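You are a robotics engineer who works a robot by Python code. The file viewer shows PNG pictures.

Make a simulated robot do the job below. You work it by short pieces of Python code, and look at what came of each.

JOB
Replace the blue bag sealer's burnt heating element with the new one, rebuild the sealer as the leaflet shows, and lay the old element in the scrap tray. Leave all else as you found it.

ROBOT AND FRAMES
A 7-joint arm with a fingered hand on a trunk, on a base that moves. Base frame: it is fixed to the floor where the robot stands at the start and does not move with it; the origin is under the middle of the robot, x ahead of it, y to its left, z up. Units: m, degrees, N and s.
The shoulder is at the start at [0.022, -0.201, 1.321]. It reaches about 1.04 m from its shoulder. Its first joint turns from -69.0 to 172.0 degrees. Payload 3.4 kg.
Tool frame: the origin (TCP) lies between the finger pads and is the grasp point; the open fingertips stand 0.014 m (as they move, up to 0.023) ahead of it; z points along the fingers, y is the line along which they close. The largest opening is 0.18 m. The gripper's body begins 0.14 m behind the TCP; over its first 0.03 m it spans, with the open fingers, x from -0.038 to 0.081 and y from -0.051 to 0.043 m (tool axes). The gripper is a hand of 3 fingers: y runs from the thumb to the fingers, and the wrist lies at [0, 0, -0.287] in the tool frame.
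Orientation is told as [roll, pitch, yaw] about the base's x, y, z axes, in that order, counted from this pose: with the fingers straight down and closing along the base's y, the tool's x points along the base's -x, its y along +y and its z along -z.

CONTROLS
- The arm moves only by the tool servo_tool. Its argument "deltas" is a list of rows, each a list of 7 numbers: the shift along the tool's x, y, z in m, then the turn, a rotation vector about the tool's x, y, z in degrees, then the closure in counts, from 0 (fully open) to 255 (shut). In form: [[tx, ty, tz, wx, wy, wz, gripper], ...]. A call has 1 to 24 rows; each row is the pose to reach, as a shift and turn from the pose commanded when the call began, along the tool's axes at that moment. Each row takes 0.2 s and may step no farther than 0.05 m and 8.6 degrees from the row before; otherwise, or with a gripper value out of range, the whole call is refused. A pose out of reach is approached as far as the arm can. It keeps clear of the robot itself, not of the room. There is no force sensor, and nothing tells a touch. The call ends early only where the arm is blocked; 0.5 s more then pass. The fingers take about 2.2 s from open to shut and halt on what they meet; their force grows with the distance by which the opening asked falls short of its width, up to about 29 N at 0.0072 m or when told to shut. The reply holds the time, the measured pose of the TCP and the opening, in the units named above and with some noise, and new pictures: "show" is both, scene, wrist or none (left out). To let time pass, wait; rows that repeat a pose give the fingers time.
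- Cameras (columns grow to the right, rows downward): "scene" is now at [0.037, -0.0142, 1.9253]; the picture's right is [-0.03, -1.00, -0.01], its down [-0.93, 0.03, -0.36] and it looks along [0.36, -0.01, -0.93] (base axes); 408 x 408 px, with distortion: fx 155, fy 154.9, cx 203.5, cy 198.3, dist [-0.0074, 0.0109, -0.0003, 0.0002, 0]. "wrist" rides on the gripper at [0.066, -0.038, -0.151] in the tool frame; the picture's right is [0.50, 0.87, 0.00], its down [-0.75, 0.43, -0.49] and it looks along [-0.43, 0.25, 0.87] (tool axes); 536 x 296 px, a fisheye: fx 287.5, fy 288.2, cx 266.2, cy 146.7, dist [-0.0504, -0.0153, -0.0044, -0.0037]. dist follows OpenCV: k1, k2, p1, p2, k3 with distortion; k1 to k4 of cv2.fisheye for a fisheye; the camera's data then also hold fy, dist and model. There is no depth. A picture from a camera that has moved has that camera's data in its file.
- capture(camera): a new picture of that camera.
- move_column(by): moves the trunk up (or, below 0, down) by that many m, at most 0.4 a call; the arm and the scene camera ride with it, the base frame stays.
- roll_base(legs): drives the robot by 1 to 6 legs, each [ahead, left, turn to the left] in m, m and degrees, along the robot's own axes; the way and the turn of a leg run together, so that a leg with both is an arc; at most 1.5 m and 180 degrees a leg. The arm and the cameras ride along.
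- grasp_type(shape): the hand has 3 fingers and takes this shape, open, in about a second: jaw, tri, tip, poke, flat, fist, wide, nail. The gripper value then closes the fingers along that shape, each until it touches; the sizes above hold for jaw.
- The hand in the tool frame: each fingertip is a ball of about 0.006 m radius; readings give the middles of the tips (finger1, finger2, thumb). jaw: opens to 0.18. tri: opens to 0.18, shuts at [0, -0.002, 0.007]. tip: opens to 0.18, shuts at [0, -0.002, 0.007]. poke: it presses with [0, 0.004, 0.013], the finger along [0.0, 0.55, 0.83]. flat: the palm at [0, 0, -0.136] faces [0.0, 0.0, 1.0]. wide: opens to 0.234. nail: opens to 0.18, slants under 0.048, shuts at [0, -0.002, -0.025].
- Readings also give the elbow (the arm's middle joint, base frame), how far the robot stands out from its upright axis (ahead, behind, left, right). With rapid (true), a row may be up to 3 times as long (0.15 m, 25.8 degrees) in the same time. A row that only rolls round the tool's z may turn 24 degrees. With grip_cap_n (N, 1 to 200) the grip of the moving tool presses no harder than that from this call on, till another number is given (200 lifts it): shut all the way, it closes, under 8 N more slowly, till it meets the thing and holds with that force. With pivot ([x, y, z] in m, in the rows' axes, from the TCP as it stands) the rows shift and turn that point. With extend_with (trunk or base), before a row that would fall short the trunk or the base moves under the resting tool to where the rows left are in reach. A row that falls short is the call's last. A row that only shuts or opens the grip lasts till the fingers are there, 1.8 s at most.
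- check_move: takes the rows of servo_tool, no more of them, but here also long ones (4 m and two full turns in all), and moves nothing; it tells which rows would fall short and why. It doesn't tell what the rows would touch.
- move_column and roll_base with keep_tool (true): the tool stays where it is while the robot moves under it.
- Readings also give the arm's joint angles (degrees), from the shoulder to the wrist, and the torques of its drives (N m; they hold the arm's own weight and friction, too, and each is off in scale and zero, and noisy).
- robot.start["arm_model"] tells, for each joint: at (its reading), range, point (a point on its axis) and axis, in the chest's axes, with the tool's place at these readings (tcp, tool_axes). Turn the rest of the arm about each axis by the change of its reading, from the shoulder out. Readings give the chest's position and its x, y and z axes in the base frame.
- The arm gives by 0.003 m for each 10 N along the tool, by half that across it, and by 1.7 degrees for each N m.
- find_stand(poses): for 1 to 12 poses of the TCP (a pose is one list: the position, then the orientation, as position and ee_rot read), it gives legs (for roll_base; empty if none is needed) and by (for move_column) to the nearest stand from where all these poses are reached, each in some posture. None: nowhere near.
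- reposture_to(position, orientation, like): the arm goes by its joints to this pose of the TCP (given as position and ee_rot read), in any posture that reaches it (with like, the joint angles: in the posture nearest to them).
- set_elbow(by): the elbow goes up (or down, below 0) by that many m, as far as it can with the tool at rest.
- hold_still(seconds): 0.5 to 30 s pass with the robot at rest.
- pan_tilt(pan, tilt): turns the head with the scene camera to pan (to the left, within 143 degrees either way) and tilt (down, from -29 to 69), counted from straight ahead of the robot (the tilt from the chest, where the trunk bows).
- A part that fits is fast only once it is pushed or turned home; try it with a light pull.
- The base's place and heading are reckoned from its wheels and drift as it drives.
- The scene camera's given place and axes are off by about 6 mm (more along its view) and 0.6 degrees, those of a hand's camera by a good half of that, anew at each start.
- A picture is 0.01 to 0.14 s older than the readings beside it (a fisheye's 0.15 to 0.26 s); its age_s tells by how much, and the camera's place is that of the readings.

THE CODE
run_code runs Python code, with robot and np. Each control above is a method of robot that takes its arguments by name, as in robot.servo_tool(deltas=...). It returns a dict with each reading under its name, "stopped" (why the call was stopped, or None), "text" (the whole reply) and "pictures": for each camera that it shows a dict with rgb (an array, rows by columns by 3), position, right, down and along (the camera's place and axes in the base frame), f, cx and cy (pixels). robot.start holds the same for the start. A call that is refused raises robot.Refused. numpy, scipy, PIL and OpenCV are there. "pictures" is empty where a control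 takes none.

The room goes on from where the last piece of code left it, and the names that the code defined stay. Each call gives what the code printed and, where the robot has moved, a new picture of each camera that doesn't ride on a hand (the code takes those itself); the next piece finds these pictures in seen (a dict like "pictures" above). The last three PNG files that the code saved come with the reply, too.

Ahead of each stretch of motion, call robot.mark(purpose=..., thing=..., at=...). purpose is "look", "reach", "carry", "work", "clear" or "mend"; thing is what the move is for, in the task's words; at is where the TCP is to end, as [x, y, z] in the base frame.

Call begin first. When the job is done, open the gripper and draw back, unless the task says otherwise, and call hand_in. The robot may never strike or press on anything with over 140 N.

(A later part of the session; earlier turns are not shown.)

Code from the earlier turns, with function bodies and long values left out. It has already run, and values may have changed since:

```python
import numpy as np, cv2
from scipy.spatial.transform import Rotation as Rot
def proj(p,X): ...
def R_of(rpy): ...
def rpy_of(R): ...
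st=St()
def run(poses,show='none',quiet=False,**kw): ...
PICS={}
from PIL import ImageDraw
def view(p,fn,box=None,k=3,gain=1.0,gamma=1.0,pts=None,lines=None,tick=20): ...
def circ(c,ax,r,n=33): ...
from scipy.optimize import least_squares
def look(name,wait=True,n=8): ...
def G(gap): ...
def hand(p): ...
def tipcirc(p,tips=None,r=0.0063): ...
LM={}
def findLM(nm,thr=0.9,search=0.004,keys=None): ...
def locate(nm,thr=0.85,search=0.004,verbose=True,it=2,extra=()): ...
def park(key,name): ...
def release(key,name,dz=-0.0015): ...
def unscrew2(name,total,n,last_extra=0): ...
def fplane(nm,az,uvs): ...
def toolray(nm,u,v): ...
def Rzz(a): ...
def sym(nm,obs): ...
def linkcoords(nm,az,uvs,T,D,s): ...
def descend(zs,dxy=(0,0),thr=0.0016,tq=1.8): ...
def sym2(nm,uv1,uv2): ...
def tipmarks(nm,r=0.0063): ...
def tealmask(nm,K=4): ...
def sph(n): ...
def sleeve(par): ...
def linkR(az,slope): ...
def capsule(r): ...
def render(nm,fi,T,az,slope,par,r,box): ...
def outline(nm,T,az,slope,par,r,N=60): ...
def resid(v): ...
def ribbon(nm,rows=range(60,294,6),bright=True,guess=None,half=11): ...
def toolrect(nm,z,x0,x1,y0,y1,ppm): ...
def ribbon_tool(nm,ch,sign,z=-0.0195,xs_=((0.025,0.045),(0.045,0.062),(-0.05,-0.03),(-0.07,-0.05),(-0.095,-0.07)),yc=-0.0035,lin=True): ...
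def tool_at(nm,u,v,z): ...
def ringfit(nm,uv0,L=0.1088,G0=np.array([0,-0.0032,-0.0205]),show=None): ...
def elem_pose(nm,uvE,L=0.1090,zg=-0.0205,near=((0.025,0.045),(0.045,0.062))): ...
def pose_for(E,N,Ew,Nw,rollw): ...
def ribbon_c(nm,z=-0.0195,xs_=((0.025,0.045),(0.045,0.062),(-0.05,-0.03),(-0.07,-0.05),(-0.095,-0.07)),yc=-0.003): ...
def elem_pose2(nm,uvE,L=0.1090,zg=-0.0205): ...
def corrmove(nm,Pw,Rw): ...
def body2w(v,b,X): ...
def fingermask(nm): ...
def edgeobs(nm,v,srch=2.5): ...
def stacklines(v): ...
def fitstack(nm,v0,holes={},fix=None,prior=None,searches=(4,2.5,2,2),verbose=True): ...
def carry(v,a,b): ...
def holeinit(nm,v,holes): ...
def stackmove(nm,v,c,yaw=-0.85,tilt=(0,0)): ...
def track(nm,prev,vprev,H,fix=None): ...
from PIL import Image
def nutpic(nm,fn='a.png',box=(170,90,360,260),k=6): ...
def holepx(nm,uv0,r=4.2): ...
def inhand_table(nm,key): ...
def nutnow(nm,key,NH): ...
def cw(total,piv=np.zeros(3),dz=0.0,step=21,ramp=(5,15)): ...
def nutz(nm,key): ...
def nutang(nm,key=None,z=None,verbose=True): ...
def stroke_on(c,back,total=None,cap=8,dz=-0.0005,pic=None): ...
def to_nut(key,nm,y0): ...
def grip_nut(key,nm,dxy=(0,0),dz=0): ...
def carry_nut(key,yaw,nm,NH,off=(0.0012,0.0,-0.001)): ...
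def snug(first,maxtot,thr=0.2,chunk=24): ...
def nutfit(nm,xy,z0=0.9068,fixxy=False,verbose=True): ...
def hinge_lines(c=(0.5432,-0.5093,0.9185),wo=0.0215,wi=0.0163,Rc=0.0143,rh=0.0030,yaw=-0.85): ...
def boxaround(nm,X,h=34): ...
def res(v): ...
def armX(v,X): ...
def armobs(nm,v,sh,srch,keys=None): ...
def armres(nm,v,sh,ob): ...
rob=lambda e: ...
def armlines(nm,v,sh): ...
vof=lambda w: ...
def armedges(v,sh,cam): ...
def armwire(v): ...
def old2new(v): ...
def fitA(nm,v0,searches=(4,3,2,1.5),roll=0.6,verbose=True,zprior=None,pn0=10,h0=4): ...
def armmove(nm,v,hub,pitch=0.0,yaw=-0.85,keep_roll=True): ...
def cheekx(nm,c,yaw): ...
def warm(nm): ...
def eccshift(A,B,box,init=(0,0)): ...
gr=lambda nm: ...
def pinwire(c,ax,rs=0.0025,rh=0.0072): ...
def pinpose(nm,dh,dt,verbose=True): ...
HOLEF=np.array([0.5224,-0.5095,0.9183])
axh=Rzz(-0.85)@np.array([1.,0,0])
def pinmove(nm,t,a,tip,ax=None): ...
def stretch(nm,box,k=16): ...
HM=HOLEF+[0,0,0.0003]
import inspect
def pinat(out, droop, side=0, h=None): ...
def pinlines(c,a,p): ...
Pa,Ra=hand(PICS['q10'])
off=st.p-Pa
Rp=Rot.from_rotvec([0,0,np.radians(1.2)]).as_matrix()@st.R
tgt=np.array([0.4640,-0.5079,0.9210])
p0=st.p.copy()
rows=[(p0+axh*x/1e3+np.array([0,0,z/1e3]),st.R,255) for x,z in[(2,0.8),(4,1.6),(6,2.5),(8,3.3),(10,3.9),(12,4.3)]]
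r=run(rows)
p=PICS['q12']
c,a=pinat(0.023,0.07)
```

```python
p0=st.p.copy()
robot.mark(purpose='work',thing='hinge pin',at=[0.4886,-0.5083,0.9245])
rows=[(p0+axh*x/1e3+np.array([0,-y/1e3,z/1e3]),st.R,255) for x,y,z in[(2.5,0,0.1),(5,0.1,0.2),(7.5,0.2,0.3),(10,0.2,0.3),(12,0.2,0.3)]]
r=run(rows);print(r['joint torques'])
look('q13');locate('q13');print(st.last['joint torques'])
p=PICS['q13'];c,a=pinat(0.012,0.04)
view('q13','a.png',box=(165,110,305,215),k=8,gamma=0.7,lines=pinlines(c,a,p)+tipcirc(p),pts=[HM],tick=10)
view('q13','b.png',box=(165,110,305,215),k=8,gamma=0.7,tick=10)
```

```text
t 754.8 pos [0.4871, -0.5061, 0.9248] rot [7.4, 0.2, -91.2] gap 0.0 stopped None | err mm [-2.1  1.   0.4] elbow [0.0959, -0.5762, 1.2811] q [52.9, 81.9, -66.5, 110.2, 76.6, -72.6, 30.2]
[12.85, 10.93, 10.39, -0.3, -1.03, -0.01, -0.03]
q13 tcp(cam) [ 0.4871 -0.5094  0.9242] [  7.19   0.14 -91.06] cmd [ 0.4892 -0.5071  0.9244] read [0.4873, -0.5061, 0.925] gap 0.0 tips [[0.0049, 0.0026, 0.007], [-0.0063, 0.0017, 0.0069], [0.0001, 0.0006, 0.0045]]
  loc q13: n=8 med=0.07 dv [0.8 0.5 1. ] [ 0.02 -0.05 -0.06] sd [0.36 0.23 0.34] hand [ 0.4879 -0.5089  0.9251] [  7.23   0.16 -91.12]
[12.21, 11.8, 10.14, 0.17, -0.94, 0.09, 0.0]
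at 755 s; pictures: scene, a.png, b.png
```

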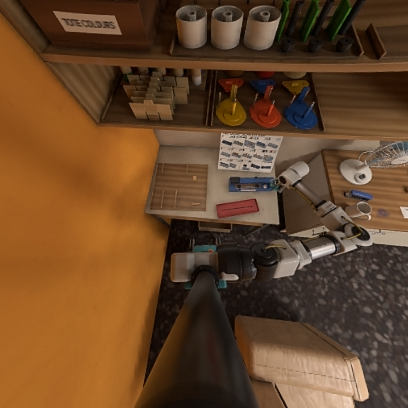

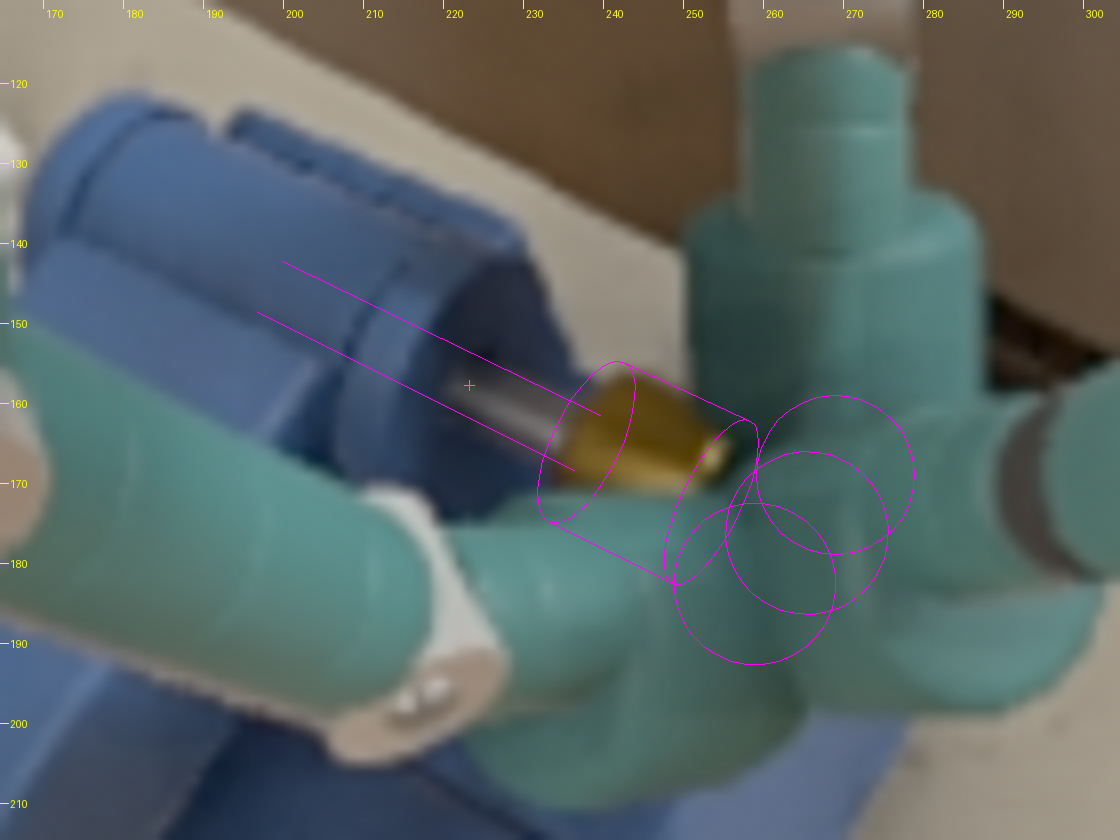

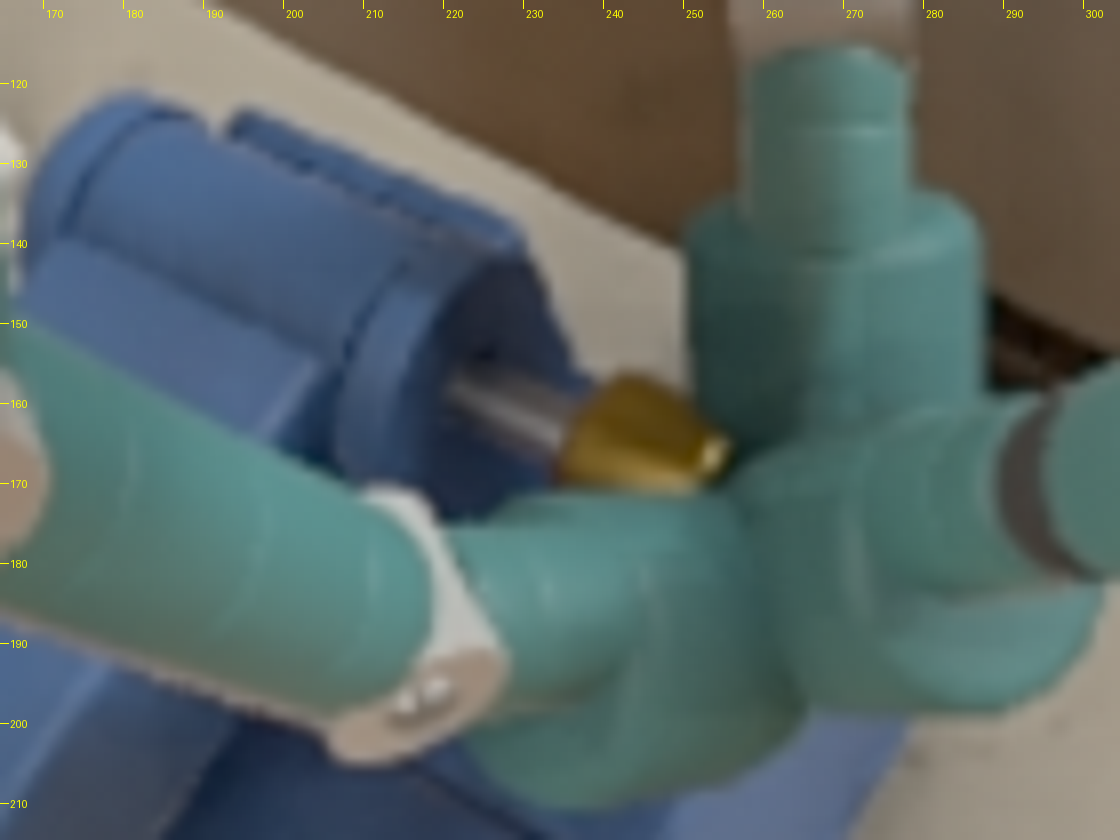

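```python
p0=st.p.copy()
robot.mark(purpose='work',thing='hinge pin',at=[0.495,-0.5088,0.925])
rows=[(p0+axh*x/1e3+np.array([0,-y/1e3,z/1e3]),st.R,255) for x,y,z in[(1.8,0,0.1),(3.6,0,0.2),(5.4,0,0.3),(7,0,0.3)]]
r=run(rows);print(r['joint torques'])
look('q14');locate('q14');print(st.last['joint torques'])
p=PICS['q14'];c,a=pinat(0.0057,0.04)
view('q14','a.png',box=(165,110,305,215),k=8,gamma=0.7,lines=pinlines(c,a,p)+tipcirc(p)+[circ(HOLEF,axh,0.0123)],pts=[HM],tick=10)
view('q14','b.png',box=(165,110,305,215),k=8,gamma=0.7,tick=10)
```

```text
t 756.6 pos [0.4957, -0.5076, 0.9269] rot [7.5, 0.2, -91.2] gap 0.0 stopped None | err mm [-0.5 -0.4  2.2] elbow [0.1021, -0.5745, 1.2787] q [53.3, 80.9, -66.2, 108.9, 76.6, -73.3, 29.8]
[12.93, 11.0, 10.25, -0.4, -0.85, -0.01, -0.02]
q14 tcp(cam) [ 0.4953 -0.5081  0.9259] [  7.22   0.2  -91.09] cmd [ 0.4962 -0.5072  0.9247] read [0.4959, -0.5075, 0.9269] gap 0.0 tips [[0.0049, 0.0026, 0.007], [-0.0063, 0.0017, 0.0069], [0.0001, 0.0006, 0.0045]]
  loc q14: n=8 med=0.05 dv [-0.2 -1.2 -0.2] [-0.03  0.   -0.05] sd [0.36 0.23 0.32] hand [ 0.4951 -0.5093  0.9257] [  7.22   0.17 -91.13]
[12.43, 11.31, 10.01, -0.24, -0.91, 0.12, 0.0]
at 757 s; pictures: scene, a.png, b.png
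```

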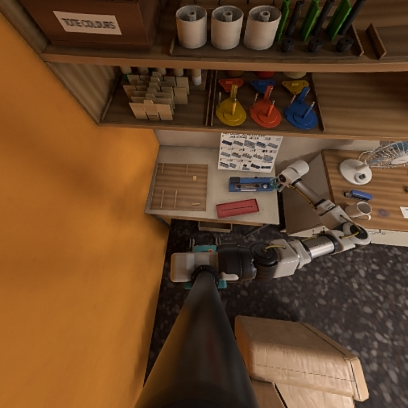

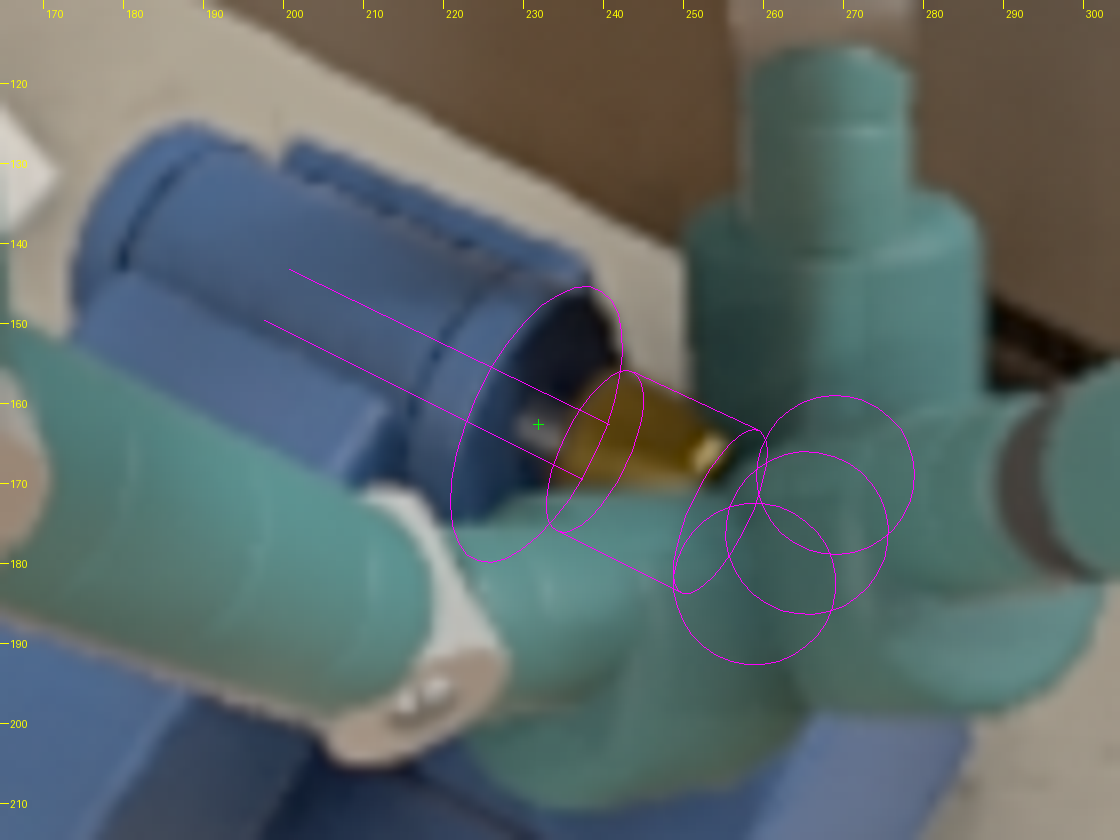

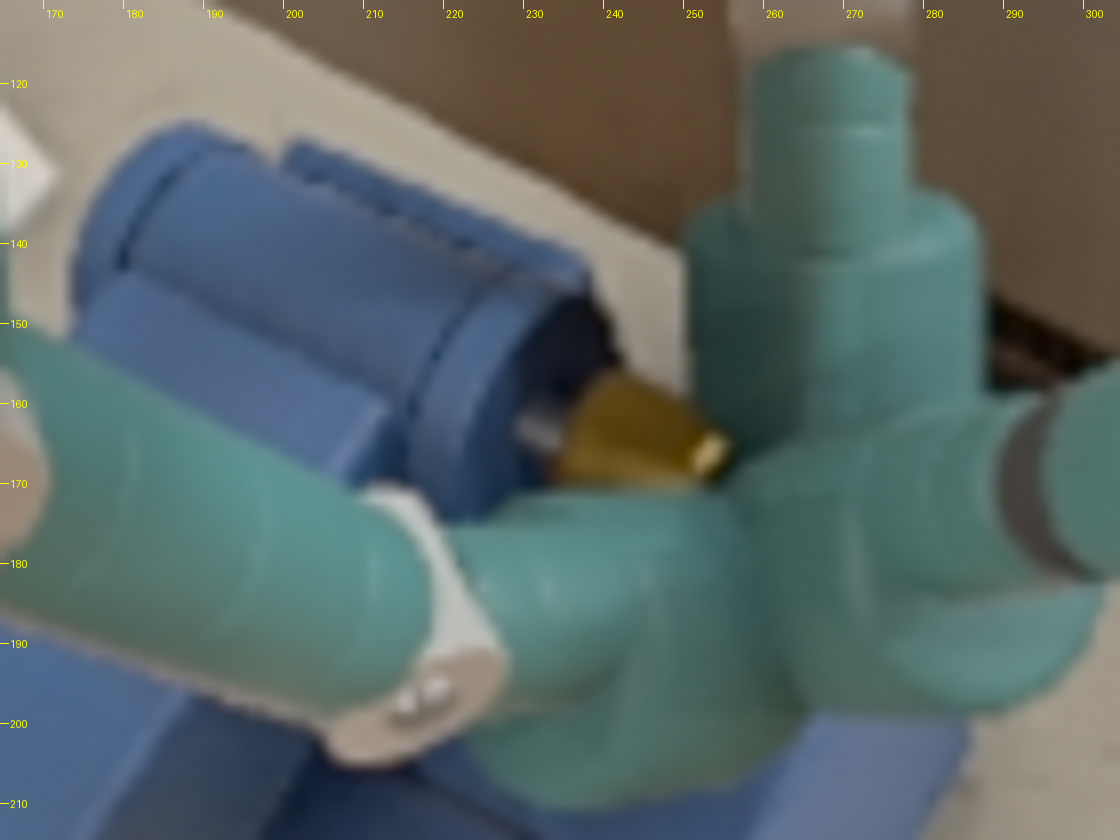

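```python
p0=st.p.copy()
robot.mark(purpose='work',thing='hinge pin',at=[0.502,-0.509,0.9252])
rows=[(p0+axh*x/1e3+np.array([0,y/1e3,z/1e3]),st.R,255) for x,y,z in[(1.8,0.1,-0.1),(3.6,0.2,-0.2),(5.2,0.3,-0.3),(6.4,0.3,-0.3),(7.2,0.3,-0.3)]]
r=run(rows);print(r['joint torques'])
look('q15');locate('q15');print(st.last['joint torques'])
p=PICS['q15'];c,a=pinat(0.0,0.0)
view('q15','a.png',box=(165,110,305,215),k=8,gamma=0.7,lines=pinlines(c,a,p)[:2]+tipcirc(p)+[circ(HOLEF,axh,0.0123)],pts=[HM],tick=10)
view('q15','b.png',box=(165,110,305,215),k=8,gamma=0.6,tick=10)
```

```text
t 758.1 pos [0.5007, -0.5081, 0.9254] rot [7.4, 0.2, -91.2] gap 0.0 stopped None | err mm [-2.7 -1.1  1. ] elbow [0.1082, -0.5749, 1.2833] q [58.8, 80.3, -71.6, 107.9, 77.2, -73.1, 29.7]
[13.65, 8.98, 10.47, -0.33, -0.99, 0.36, -0.01]
q15 tcp(cam) [ 0.5013 -0.5089  0.9247] [  7.23   0.25 -91.09] cmd [ 0.5034 -0.507   0.9244] read [0.5009, -0.5081, 0.9256] gap 0.0 tips [[0.005, 0.0009, 0.0064], [-0.0063, 0.0017, 0.0069], [0.0001, 0.0006, 0.0045]]
  loc q15: n=8 med=0.08 dv [ 0.3 -1.   0. ] [-0.02  0.01  0.12] sd [0.45 0.37 0.5 ] hand [ 0.5016 -0.5099  0.9247] [  7.22   0.22 -90.96]
[13.03, 8.74, 10.78, -0.45, -1.11, 0.56, 0.0]
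at 759 s; pictures: scene, a.png, b.png
```

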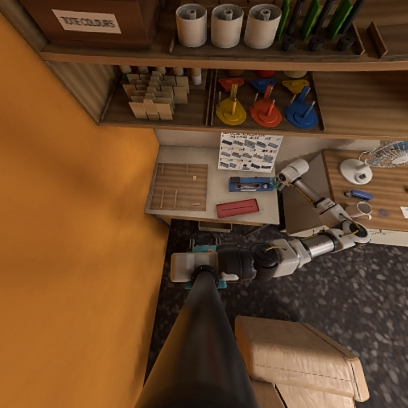

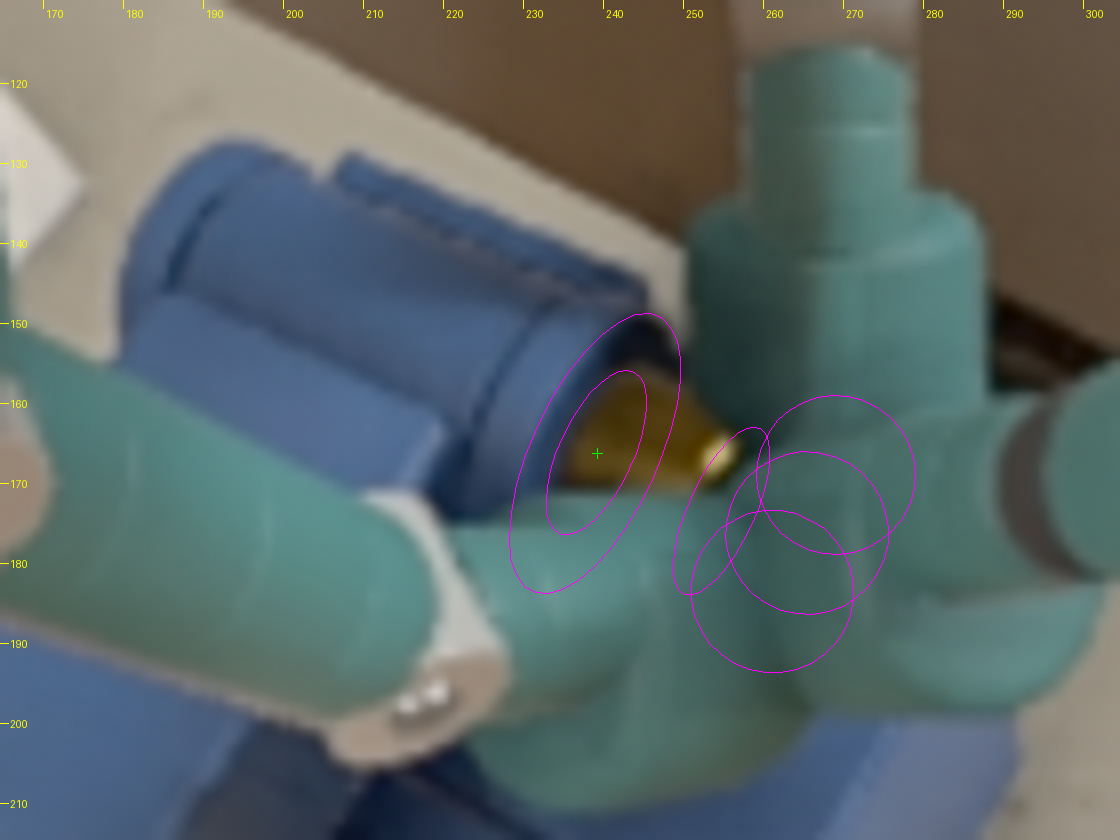

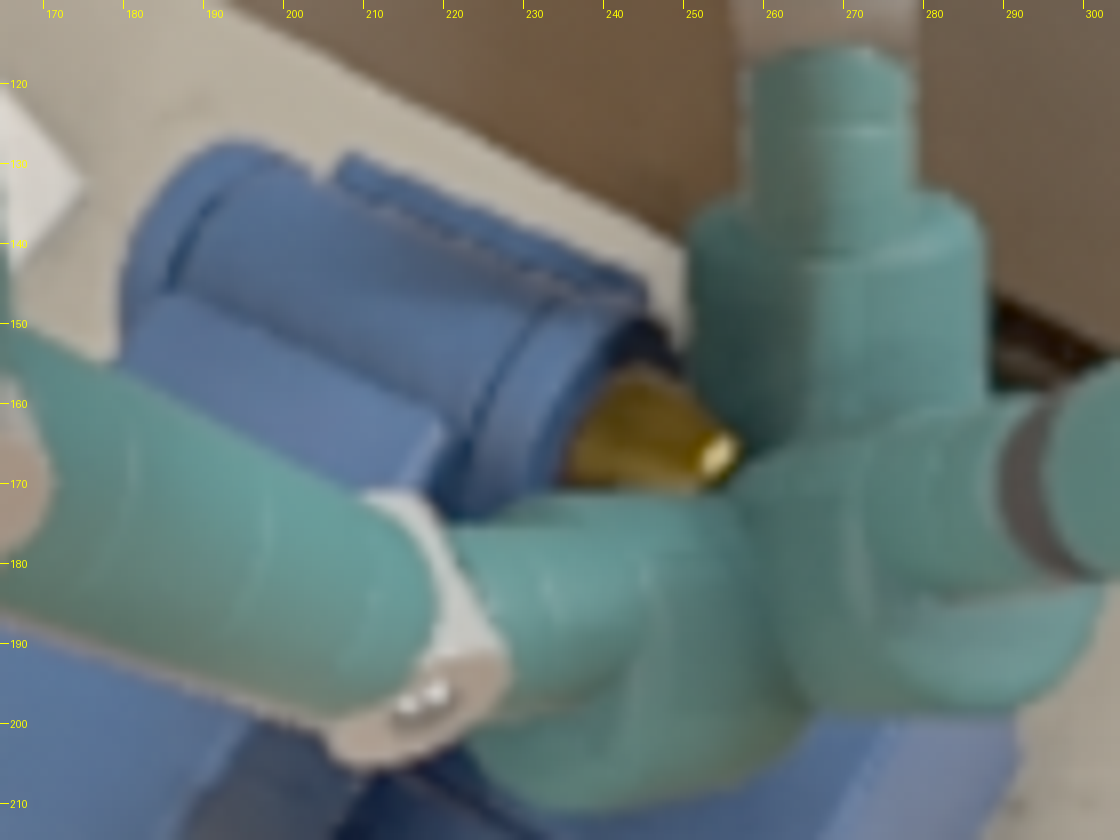

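```python
print([ (k,np.round(LM[k]['X'],3).tolist()) for k in findLM('q15',0.85,0.003)])
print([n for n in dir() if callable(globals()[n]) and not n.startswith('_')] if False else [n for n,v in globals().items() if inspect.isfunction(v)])
def ortho(nm,c,e1,e2,w,h,res=0.00008):
    p=PICS[nm];u=np.arange(-w,w,res);v=np.arange(-h,h,res);U,V=np.meshgrid(u,v)
    X=c+U[...,None]*e1+V[...,None]*e2;uv=proj(p,X.reshape(-1,3)).reshape(U.shape+(2,)).astype(np.float32)
    a=cv2.remap(p['rgb'].astype(np.float32),uv[...,0],uv[...,1],cv2.INTER_CUBIC)
    return np.clip(255*(np.clip(a,0,255)/255)**0.6,0,255).astype(np.uint8)
out=[]
for nm in ['p3','p4','p5','q14','q15']:
    c=HM+np.array([0,0.003,0.0064]);a=ortho(nm,c,axh,-np.cross([0,0,1],axh),0.042,0.011);im=Image.fromarray(a);d=ImageDraw.Draw(im)
    for s in range(-40,41,5):
        x=(s/1e3+0.042)/0.00008;d.line([x,0,x,10],fill=(255,255,0));d.text((x+2,10),str(s),fill=(255,255,0))
    d.text((5,40),nm,fill=(255,255,255));out.append(np.array(im))
Image.fromarray(np.vstack(out)).save('a.png')
```

```text
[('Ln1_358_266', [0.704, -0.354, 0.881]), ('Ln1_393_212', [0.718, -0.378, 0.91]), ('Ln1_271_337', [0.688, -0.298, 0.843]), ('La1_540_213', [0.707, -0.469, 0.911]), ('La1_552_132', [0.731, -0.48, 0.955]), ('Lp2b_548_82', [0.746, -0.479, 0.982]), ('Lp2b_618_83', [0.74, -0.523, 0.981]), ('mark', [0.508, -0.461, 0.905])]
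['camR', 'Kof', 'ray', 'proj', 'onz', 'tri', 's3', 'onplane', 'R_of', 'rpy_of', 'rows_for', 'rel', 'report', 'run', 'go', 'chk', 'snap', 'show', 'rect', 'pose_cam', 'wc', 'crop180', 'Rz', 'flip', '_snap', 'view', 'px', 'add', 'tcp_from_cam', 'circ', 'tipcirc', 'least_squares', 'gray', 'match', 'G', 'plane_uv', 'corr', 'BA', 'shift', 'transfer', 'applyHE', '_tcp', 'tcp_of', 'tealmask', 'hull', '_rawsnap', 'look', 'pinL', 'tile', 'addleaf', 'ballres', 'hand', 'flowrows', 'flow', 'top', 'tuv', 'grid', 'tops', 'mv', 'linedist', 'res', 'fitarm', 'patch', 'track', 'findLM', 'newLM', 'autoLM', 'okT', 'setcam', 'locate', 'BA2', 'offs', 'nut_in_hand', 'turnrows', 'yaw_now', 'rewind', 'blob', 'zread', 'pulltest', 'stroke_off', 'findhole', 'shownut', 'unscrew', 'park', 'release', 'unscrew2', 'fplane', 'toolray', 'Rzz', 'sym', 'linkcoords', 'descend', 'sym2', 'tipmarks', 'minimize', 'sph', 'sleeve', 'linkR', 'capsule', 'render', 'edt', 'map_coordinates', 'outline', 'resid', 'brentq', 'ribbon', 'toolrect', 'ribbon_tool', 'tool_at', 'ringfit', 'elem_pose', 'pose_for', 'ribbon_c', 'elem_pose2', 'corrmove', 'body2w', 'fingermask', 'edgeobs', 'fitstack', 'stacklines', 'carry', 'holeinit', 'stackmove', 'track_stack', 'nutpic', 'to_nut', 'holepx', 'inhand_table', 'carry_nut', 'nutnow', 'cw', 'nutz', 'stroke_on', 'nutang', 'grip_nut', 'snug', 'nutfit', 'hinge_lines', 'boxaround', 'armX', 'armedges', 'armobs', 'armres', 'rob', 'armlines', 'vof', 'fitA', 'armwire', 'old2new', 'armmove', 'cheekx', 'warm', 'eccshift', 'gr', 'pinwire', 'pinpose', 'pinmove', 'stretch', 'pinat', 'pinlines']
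at 759 s; pictures: a.png
```

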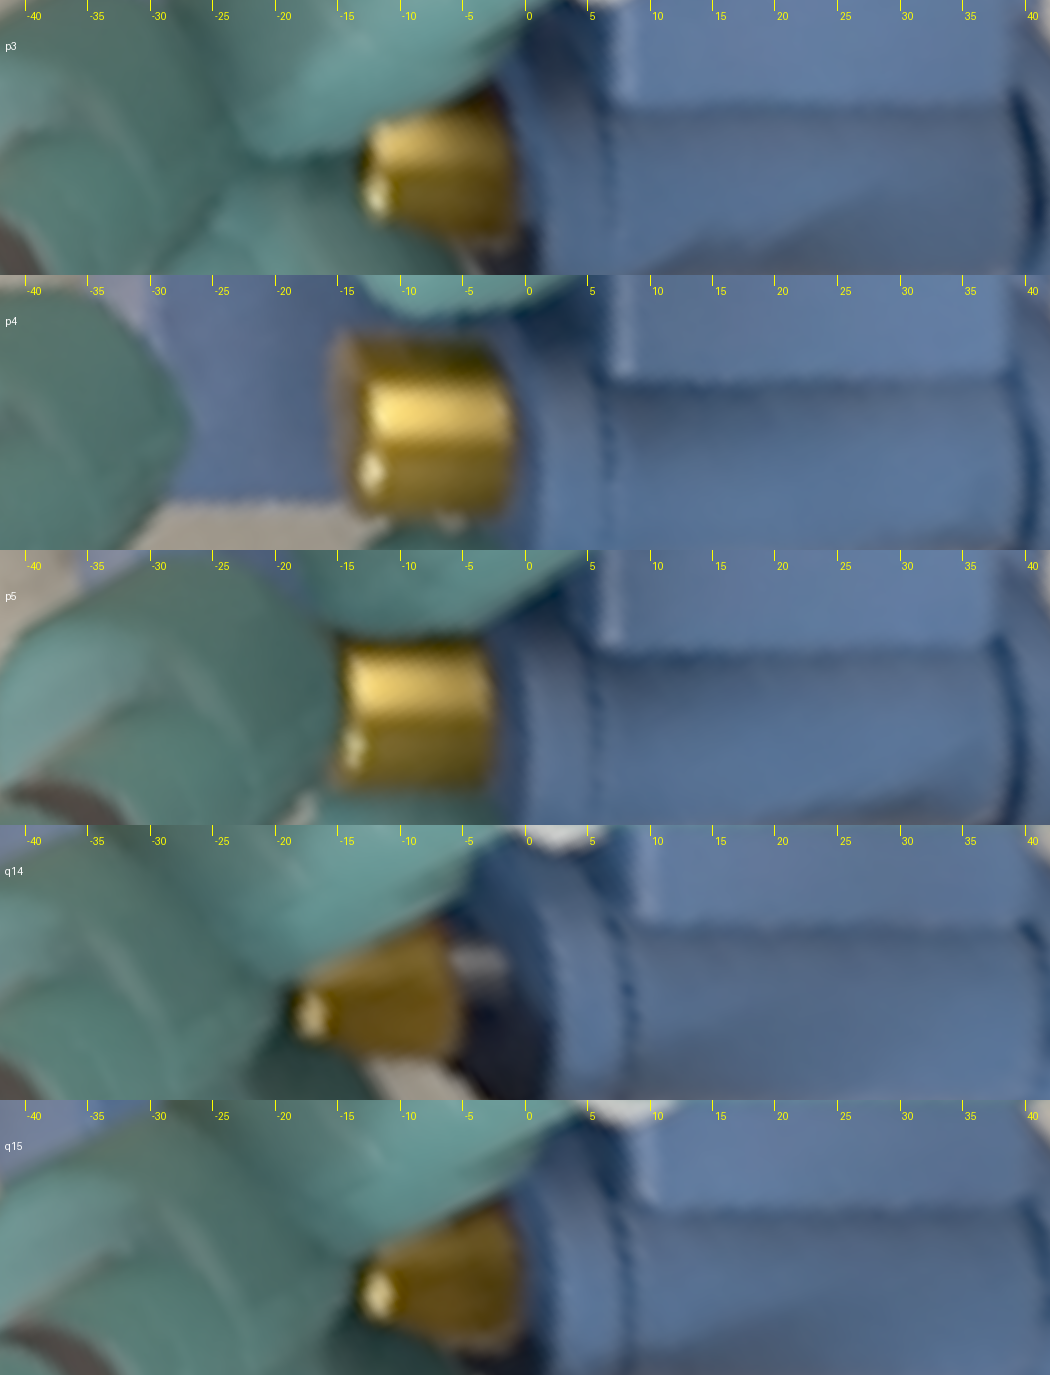

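```python
am=robot.start['arm_model']
def kin(rd):
    q=np.radians(np.array(rd['joint angles'])-np.array(am['at']));Rc=np.array(rd['chest axes']).T;pc=np.array(rd['chest position'])
    R=np.eye(3);t=np.zeros(3);A=[];P=[];T=[]
    for i in range(7):
        a=R@np.array(am['axis'][i]);p=R@np.array(am['point'][i])+t;A.append(Rc@a);P.append(Rc@p+pc)
        D=Rot.from_rotvec(a/np.linalg.norm(a)*q[i]).as_matrix();R=D@R;t=D@(t-p)+p;T.append((Rc@R,Rc@t+pc))
    return np.array(A),np.array(P),T,Rc@(R@np.array(am['tcp'])+t)+pc
def greg(rd):
    A,P,T,tcp=kin(rd);g=np.array([0,0,9.81]);Y=np.zeros((7,28+7))
    for l in range(7):
        R,t=T[l]
        for j in range(l+1):
            Y[j,4*l]=A[j]@np.cross(t-P[j],g)
            for k in range(3): Y[j,4*l+1+k]=A[j]@np.cross(R[:,k],g)
    Y[:,28:]=np.eye(7);return Y
rds=[PICS[k]['read'] for k in PICS if 'read' in PICS[k] and 'joint torques' in PICS[k]['read'] and 'chest axes' in PICS[k]['read'] and k!='q15']
Y=np.array([greg(r) for r in rds]);Tq=np.array([r['joint torques'] for r in rds]);print(Y.shape)
fits=[]
for j in range(7):
    s=least_squares(lambda w:np.r_[Y[:,j]@w-Tq[:,j],w*0.01],np.zeros(35),loss='soft_l1',f_scale=0.2);fits.append(s.x);print(j,np.median(np.abs(Y[:,j]@s.x-Tq[:,j])).round(3))
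def force(rd):
    A,P,T,tcp=kin(rd);y=greg(rd);e=np.array(rd['joint torques'])-np.array([y[j]@fits[j] for j in range(7)])
    J=np.array([np.cross(A[j],tcp-P[j]) for j in range(7)]);w=1/np.array([.35,.35,.2,.2,.08,.08,.04])
    F=np.linalg.lstsq(J*w[:,None],e*w,rcond=None)[0];return np.round(F,1),np.round(e,2)
for k in ['p4','p5','p6','q11','q12','q13','q14','q15']: print(k,*force(PICS[k]['read']))
```

```text
(193, 7, 35)
0 0.483
1 0.364
2 0.288
3 0.194
4 0.083
5 0.065
6 0.02
p4 [ 0.4 -0.  -0.3] [-0.15 -0.36  0.14 -0.12 -0.04  0.09  0.04]
p5 [-0.3  0.   0.2] [ 0.11  0.34 -0.08  0.07  0.03 -0.05 -0.05]
p6 [ 0.  -0.4 -0.5] [-0.01 -0.55 -0.17 -0.41 -0.06 -0.11 -0.03]
q11 [-0.3  0.1  0. ] [ 0.01  0.18 -0.14  0.03  0.07 -0.03  0.01]
q12 [-0.1  0.2  0.2] [-0.26  0.26  0.09  0.21  0.04  0.04 -0.02]
q13 [-0.4  0.2  0.7] [ 0.12  0.45  0.06  0.29  0.04 -0.01 -0.  ]
q14 [ 0.   0.  -0.2] [ 0.05  0.08 -0.09 -0.14  0.08  0.02 -0.  ]
q15 [ 1.9  0.2 -0.6] [ 0.28 -1.06  0.68 -0.27 -0.12  0.47 -0.  ]
at 759 s; pictures: none, as the robot has not moved
```

```python
p0=st.p.copy()
robot.mark(purpose='work',thing='hinge pin',at=[0.503,-0.5095,0.9248])
r=run([(p0+axh*x/1e3,st.R,255) for x in(0.8,1.6)]);print(force(r))
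look('q16');locate('q16');print(force(st.last))
def strip(nms,fn='a.png'):
    out=[]
    for nm in nms:
        c=HM+np.array([0,0.003,0.0064]);a=ortho(nm,c+axh*0.01,axh,-np.cross([0,0,1],axh),0.042,0.011);im=Image.fromarray(a);d=ImageDraw.Draw(im)
        for s in range(-30,51,5):
            x=(s/1e3+0.032)/0.00008;d.line([x,0,x,10],fill=(255,255,0));d.text((x+2,10),str(s),fill=(255,255,0))
        d.text((5,40),nm,fill=(255,255,255));out.append(np.array(im))
    Image.fromarray(np.vstack(out)).save(fn)
strip(['p3','q15','q16'])
```

```text
t 759.1 pos [0.5018, -0.5076, 0.9254] rot [7.3, 0.2, -91.2] gap 0.0 stopped None | err mm [-3.2 -0.6  1. ] elbow [0.1087, -0.5734, 1.2796] q [58.7, 80.0, -71.5, 107.7, 77.1, -73.2, 29.7]
(array([2.8, 1.2, 0.2]), array([ 1.26, -1.82,  1.27,  0.06, -0.03,  0.83, -0.04]))
q16 tcp(cam) [ 0.5007 -0.5088  0.924 ] [  7.16   0.13 -91.27] cmd [ 0.505  -0.507   0.9244] read [0.5019, -0.5076, 0.9255] gap 0.0 tips [[0.005, 0.0009, 0.0064], [-0.0063, 0.0017, 0.0069], [-0.0008, 0.0008, 0.0065]]
  loc q16: n=9 med=0.11 dv [1.2 0.1 0.5] [-0.   -0.06  0.12] sd [0.36 0.22 0.31] hand [ 0.5019 -0.5087  0.9245] [  7.22   0.12 -91.16]
(array([ 3.4,  1. , -0.6]), array([ 1.2 , -1.76,  1.07,  0.02, -0.15,  0.95,  0.03]))
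at 760 s; pictures: scene, a.png
```

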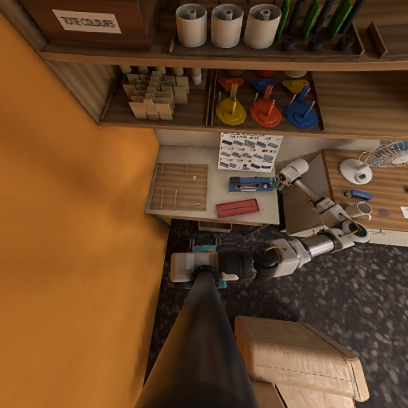

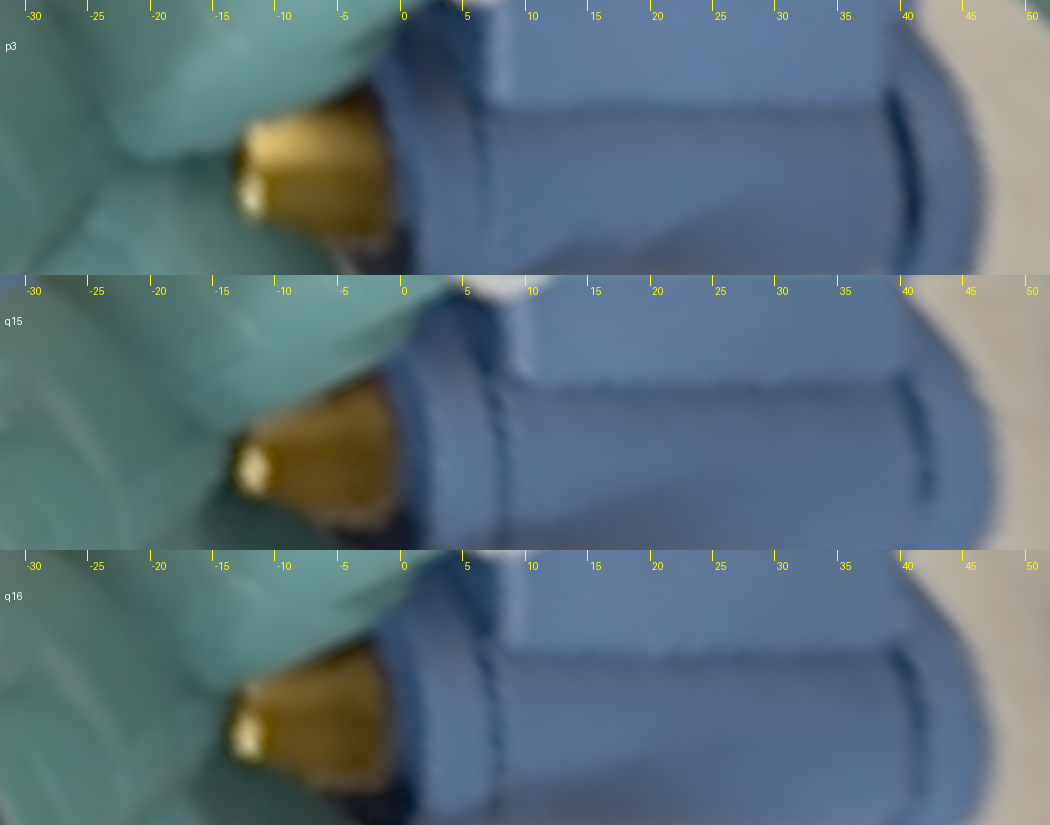

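```python
p0=st.p.copy()
r=run([(p0+axh*x/1e3,st.R,255) for x in(1.0,2.0,3.0)]);print(force(r))
look('q17');locate('q17');print(force(st.last))
strip(['p3','q16','q17'])
for nm,box in dict(head=(238,157,254,170),cheek=(178,125,236,165),leaf=(110,90,175,140)).items():
    print(nm,eccshift(gr('q16'),gr('q17'),box),eccshift(gr('q15'),gr('q17'),box))
view('q17','b.png',box=(100,80,320,230),k=5,gamma=0.6,tick=10)
```

```text
t 760.3 pos [0.5041, -0.5067, 0.9251] rot [7.1, 0.0, -91.2] gap 0.0 stopped None | err mm [-3.9  0.4  0.7] elbow [0.1122, -0.5748, 1.2776] q [58.8, 79.7, -71.5, 107.3, 77.2, -73.4, 29.6]
(array([ 5.7,  0.3, -1.7]), array([ 1.9 , -2.49,  1.34, -0.54, -0.51,  1.37,  0.06]))
q17 tcp(cam) [ 0.5042 -0.5083  0.9231] [  7.06   0.12 -91.12] cmd [ 0.508  -0.5071  0.9244] read [0.5043, -0.5066, 0.9251] gap 0.0 tips [[0.0062, 0.0005, 0.0069], [-0.0057, 0.0005, 0.0061], [0.0004, 0.0004, 0.0053]]
  loc q17: n=8 med=0.08 dv [-0.3 -1.3  1.2] [ 0.03 -0.02  0.14] sd [0.41 0.3  0.49] hand [ 0.5039 -0.5095  0.9243] [  7.07   0.15 -90.98]
(array([ 5.9,  1.1, -1.6]), array([ 1.6 , -2.91,  1.58, -0.15, -0.35,  1.54,  0.01]))
head (array([1.3255, 0.4196]), 0.961) (array([2.8922, 0.0192]), 0.987)
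cheek (array([1.0511, 0.3793]), 0.995) (array([2.3009, 0.0838]), 0.99)
leaf (array([0.2589, 0.1554]), 0.998) (array([0.5048, 0.1181]), 0.995)
at 761 s; pictures: scene, a.png, b.png
```

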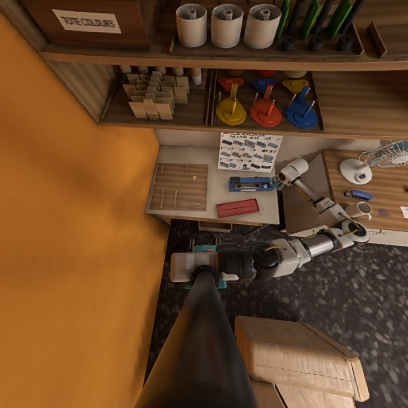

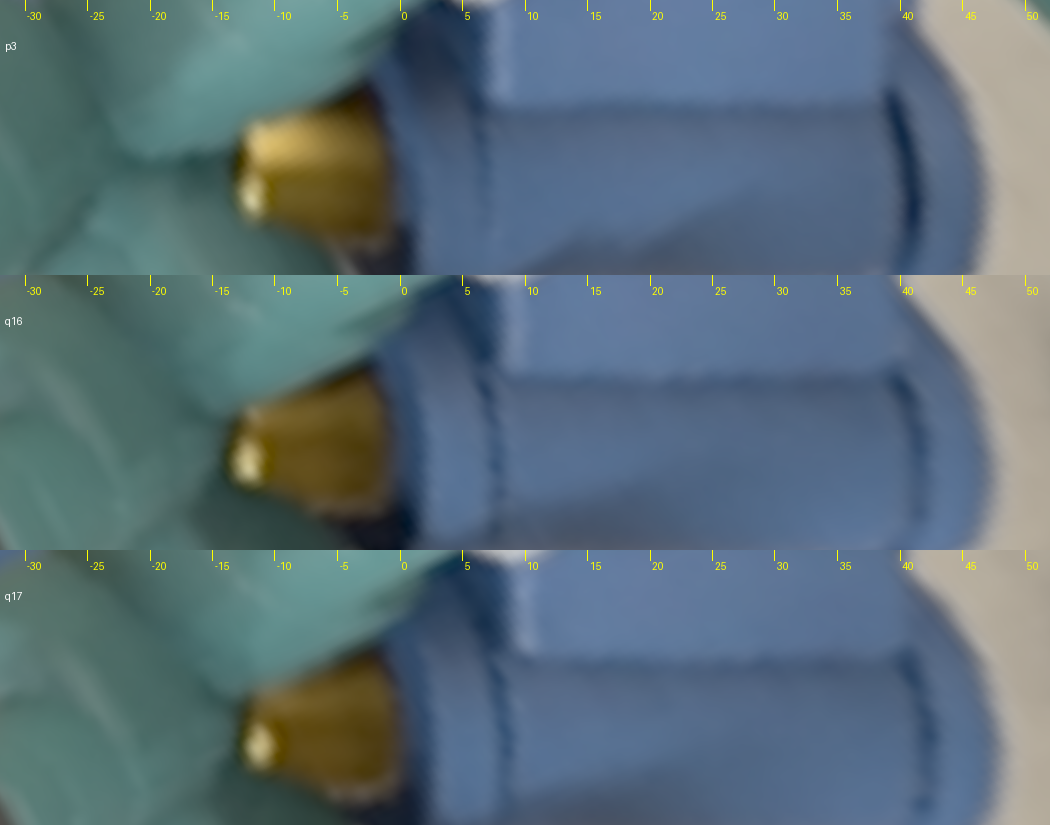

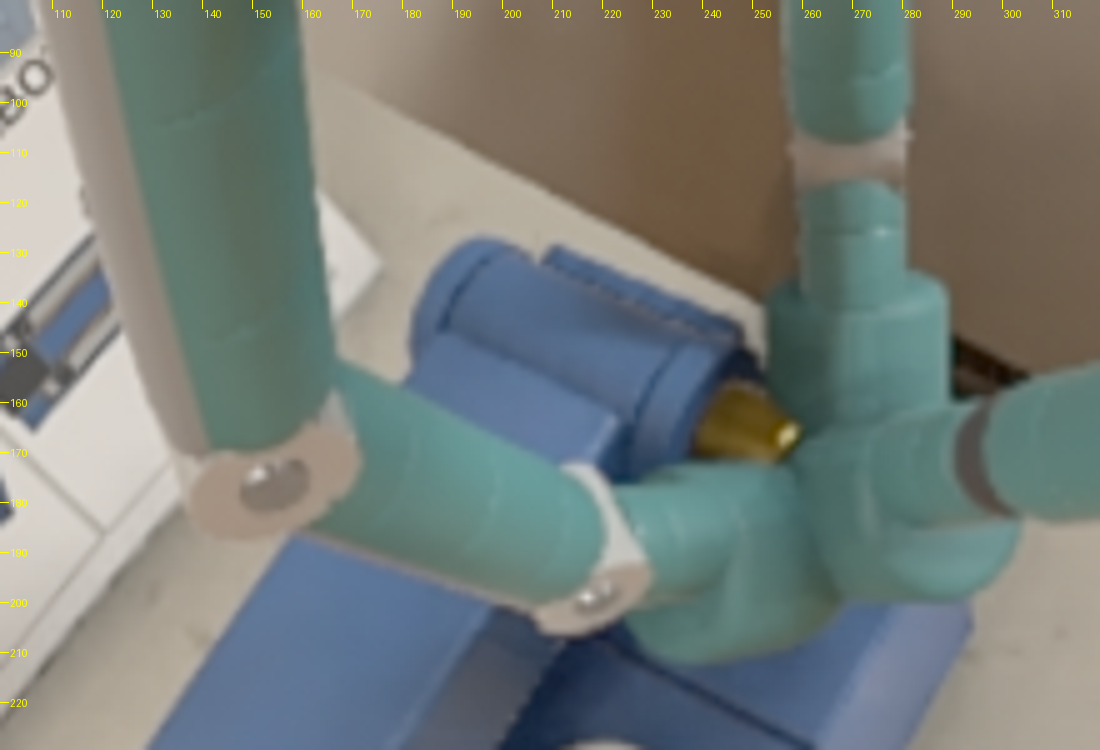

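```python
off=np.array([0.0011,0.0018,-0.0010]);print(rpy_of(st.R),np.round(rpy_of(hand(PICS['p4'])[1]),2))
Rl=lambda a:R_of([a,0,-90.8])
g22=G(0.023)
robot.mark(purpose='reach',thing='hinge pin (light pull check)',at=[0.5075,-0.5092,0.9252])
rows=[([0.5025,-0.5091,0.9253],7,255),([0.4980,-0.5091,0.9253],6,255),([0.4970,-0.5091,0.9253],4.5,g22),([0.4980,-0.5091,0.9253],3,g22),([0.5015,-0.5091,0.9253],1.5,g22),([0.5050,-0.5092,0.9252],0.5,g22),([0.5072,-0.5092,0.9252],0,g22)]
r=run([(np.array(p)+off,Rl(a),g) for p,a,g in rows])
look('q18');locate('q18');print(force(st.last))
strip(['p4','q18'])
view('q18','b.png',box=(165,105,325,225),k=7,gamma=0.7,tick=10,lines=tipcirc(PICS['q18']))
view('p4','c.png',box=(165,105,325,225),k=7,gamma=0.7,tick=10,lines=tipcirc(PICS['p4']))
```

```text
[  7.3223   0.1593 -90.8237] [ -0.22   0.21 -89.93]
t 762.6 pos [0.5085, -0.5064, 0.9248] rot [0.2, 0.0, -90.8] gap 0.0242 stopped None | err mm [0.2 1.  0.6] elbow [0.1432, -0.5629, 1.2692] q [61.4, 74.2, -70.7, 100.6, 80.4, -82.7, 26.5]
q18 tcp(cam) [ 0.5071 -0.5084  0.9235] [  0.02   0.07 -90.82] cmd [ 0.5083 -0.5074  0.9242] read [0.5087, -0.5062, 0.9247] gap 0.0243 tips [[0.015, 0.0085, 0.0069], [-0.0162, 0.0087, 0.0078], [-0.0003, -0.0183, 0.0068]]
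  loc q18: n=8 med=0.12 dv [ 0.9 -0.2  1. ] [ 0.01 -0.02  0.18] sd [0.35 0.3  0.47] hand [ 0.508  -0.5086  0.9246] [  0.04   0.09 -90.64]
(array([ 1.1,  0.2, -0.8]), array([-0.08, -0.58,  0.09,  0.03, -0.07,  0.3 ,  0.04]))
at 763 s; pictures: scene, a.png, b.png, c.png
```

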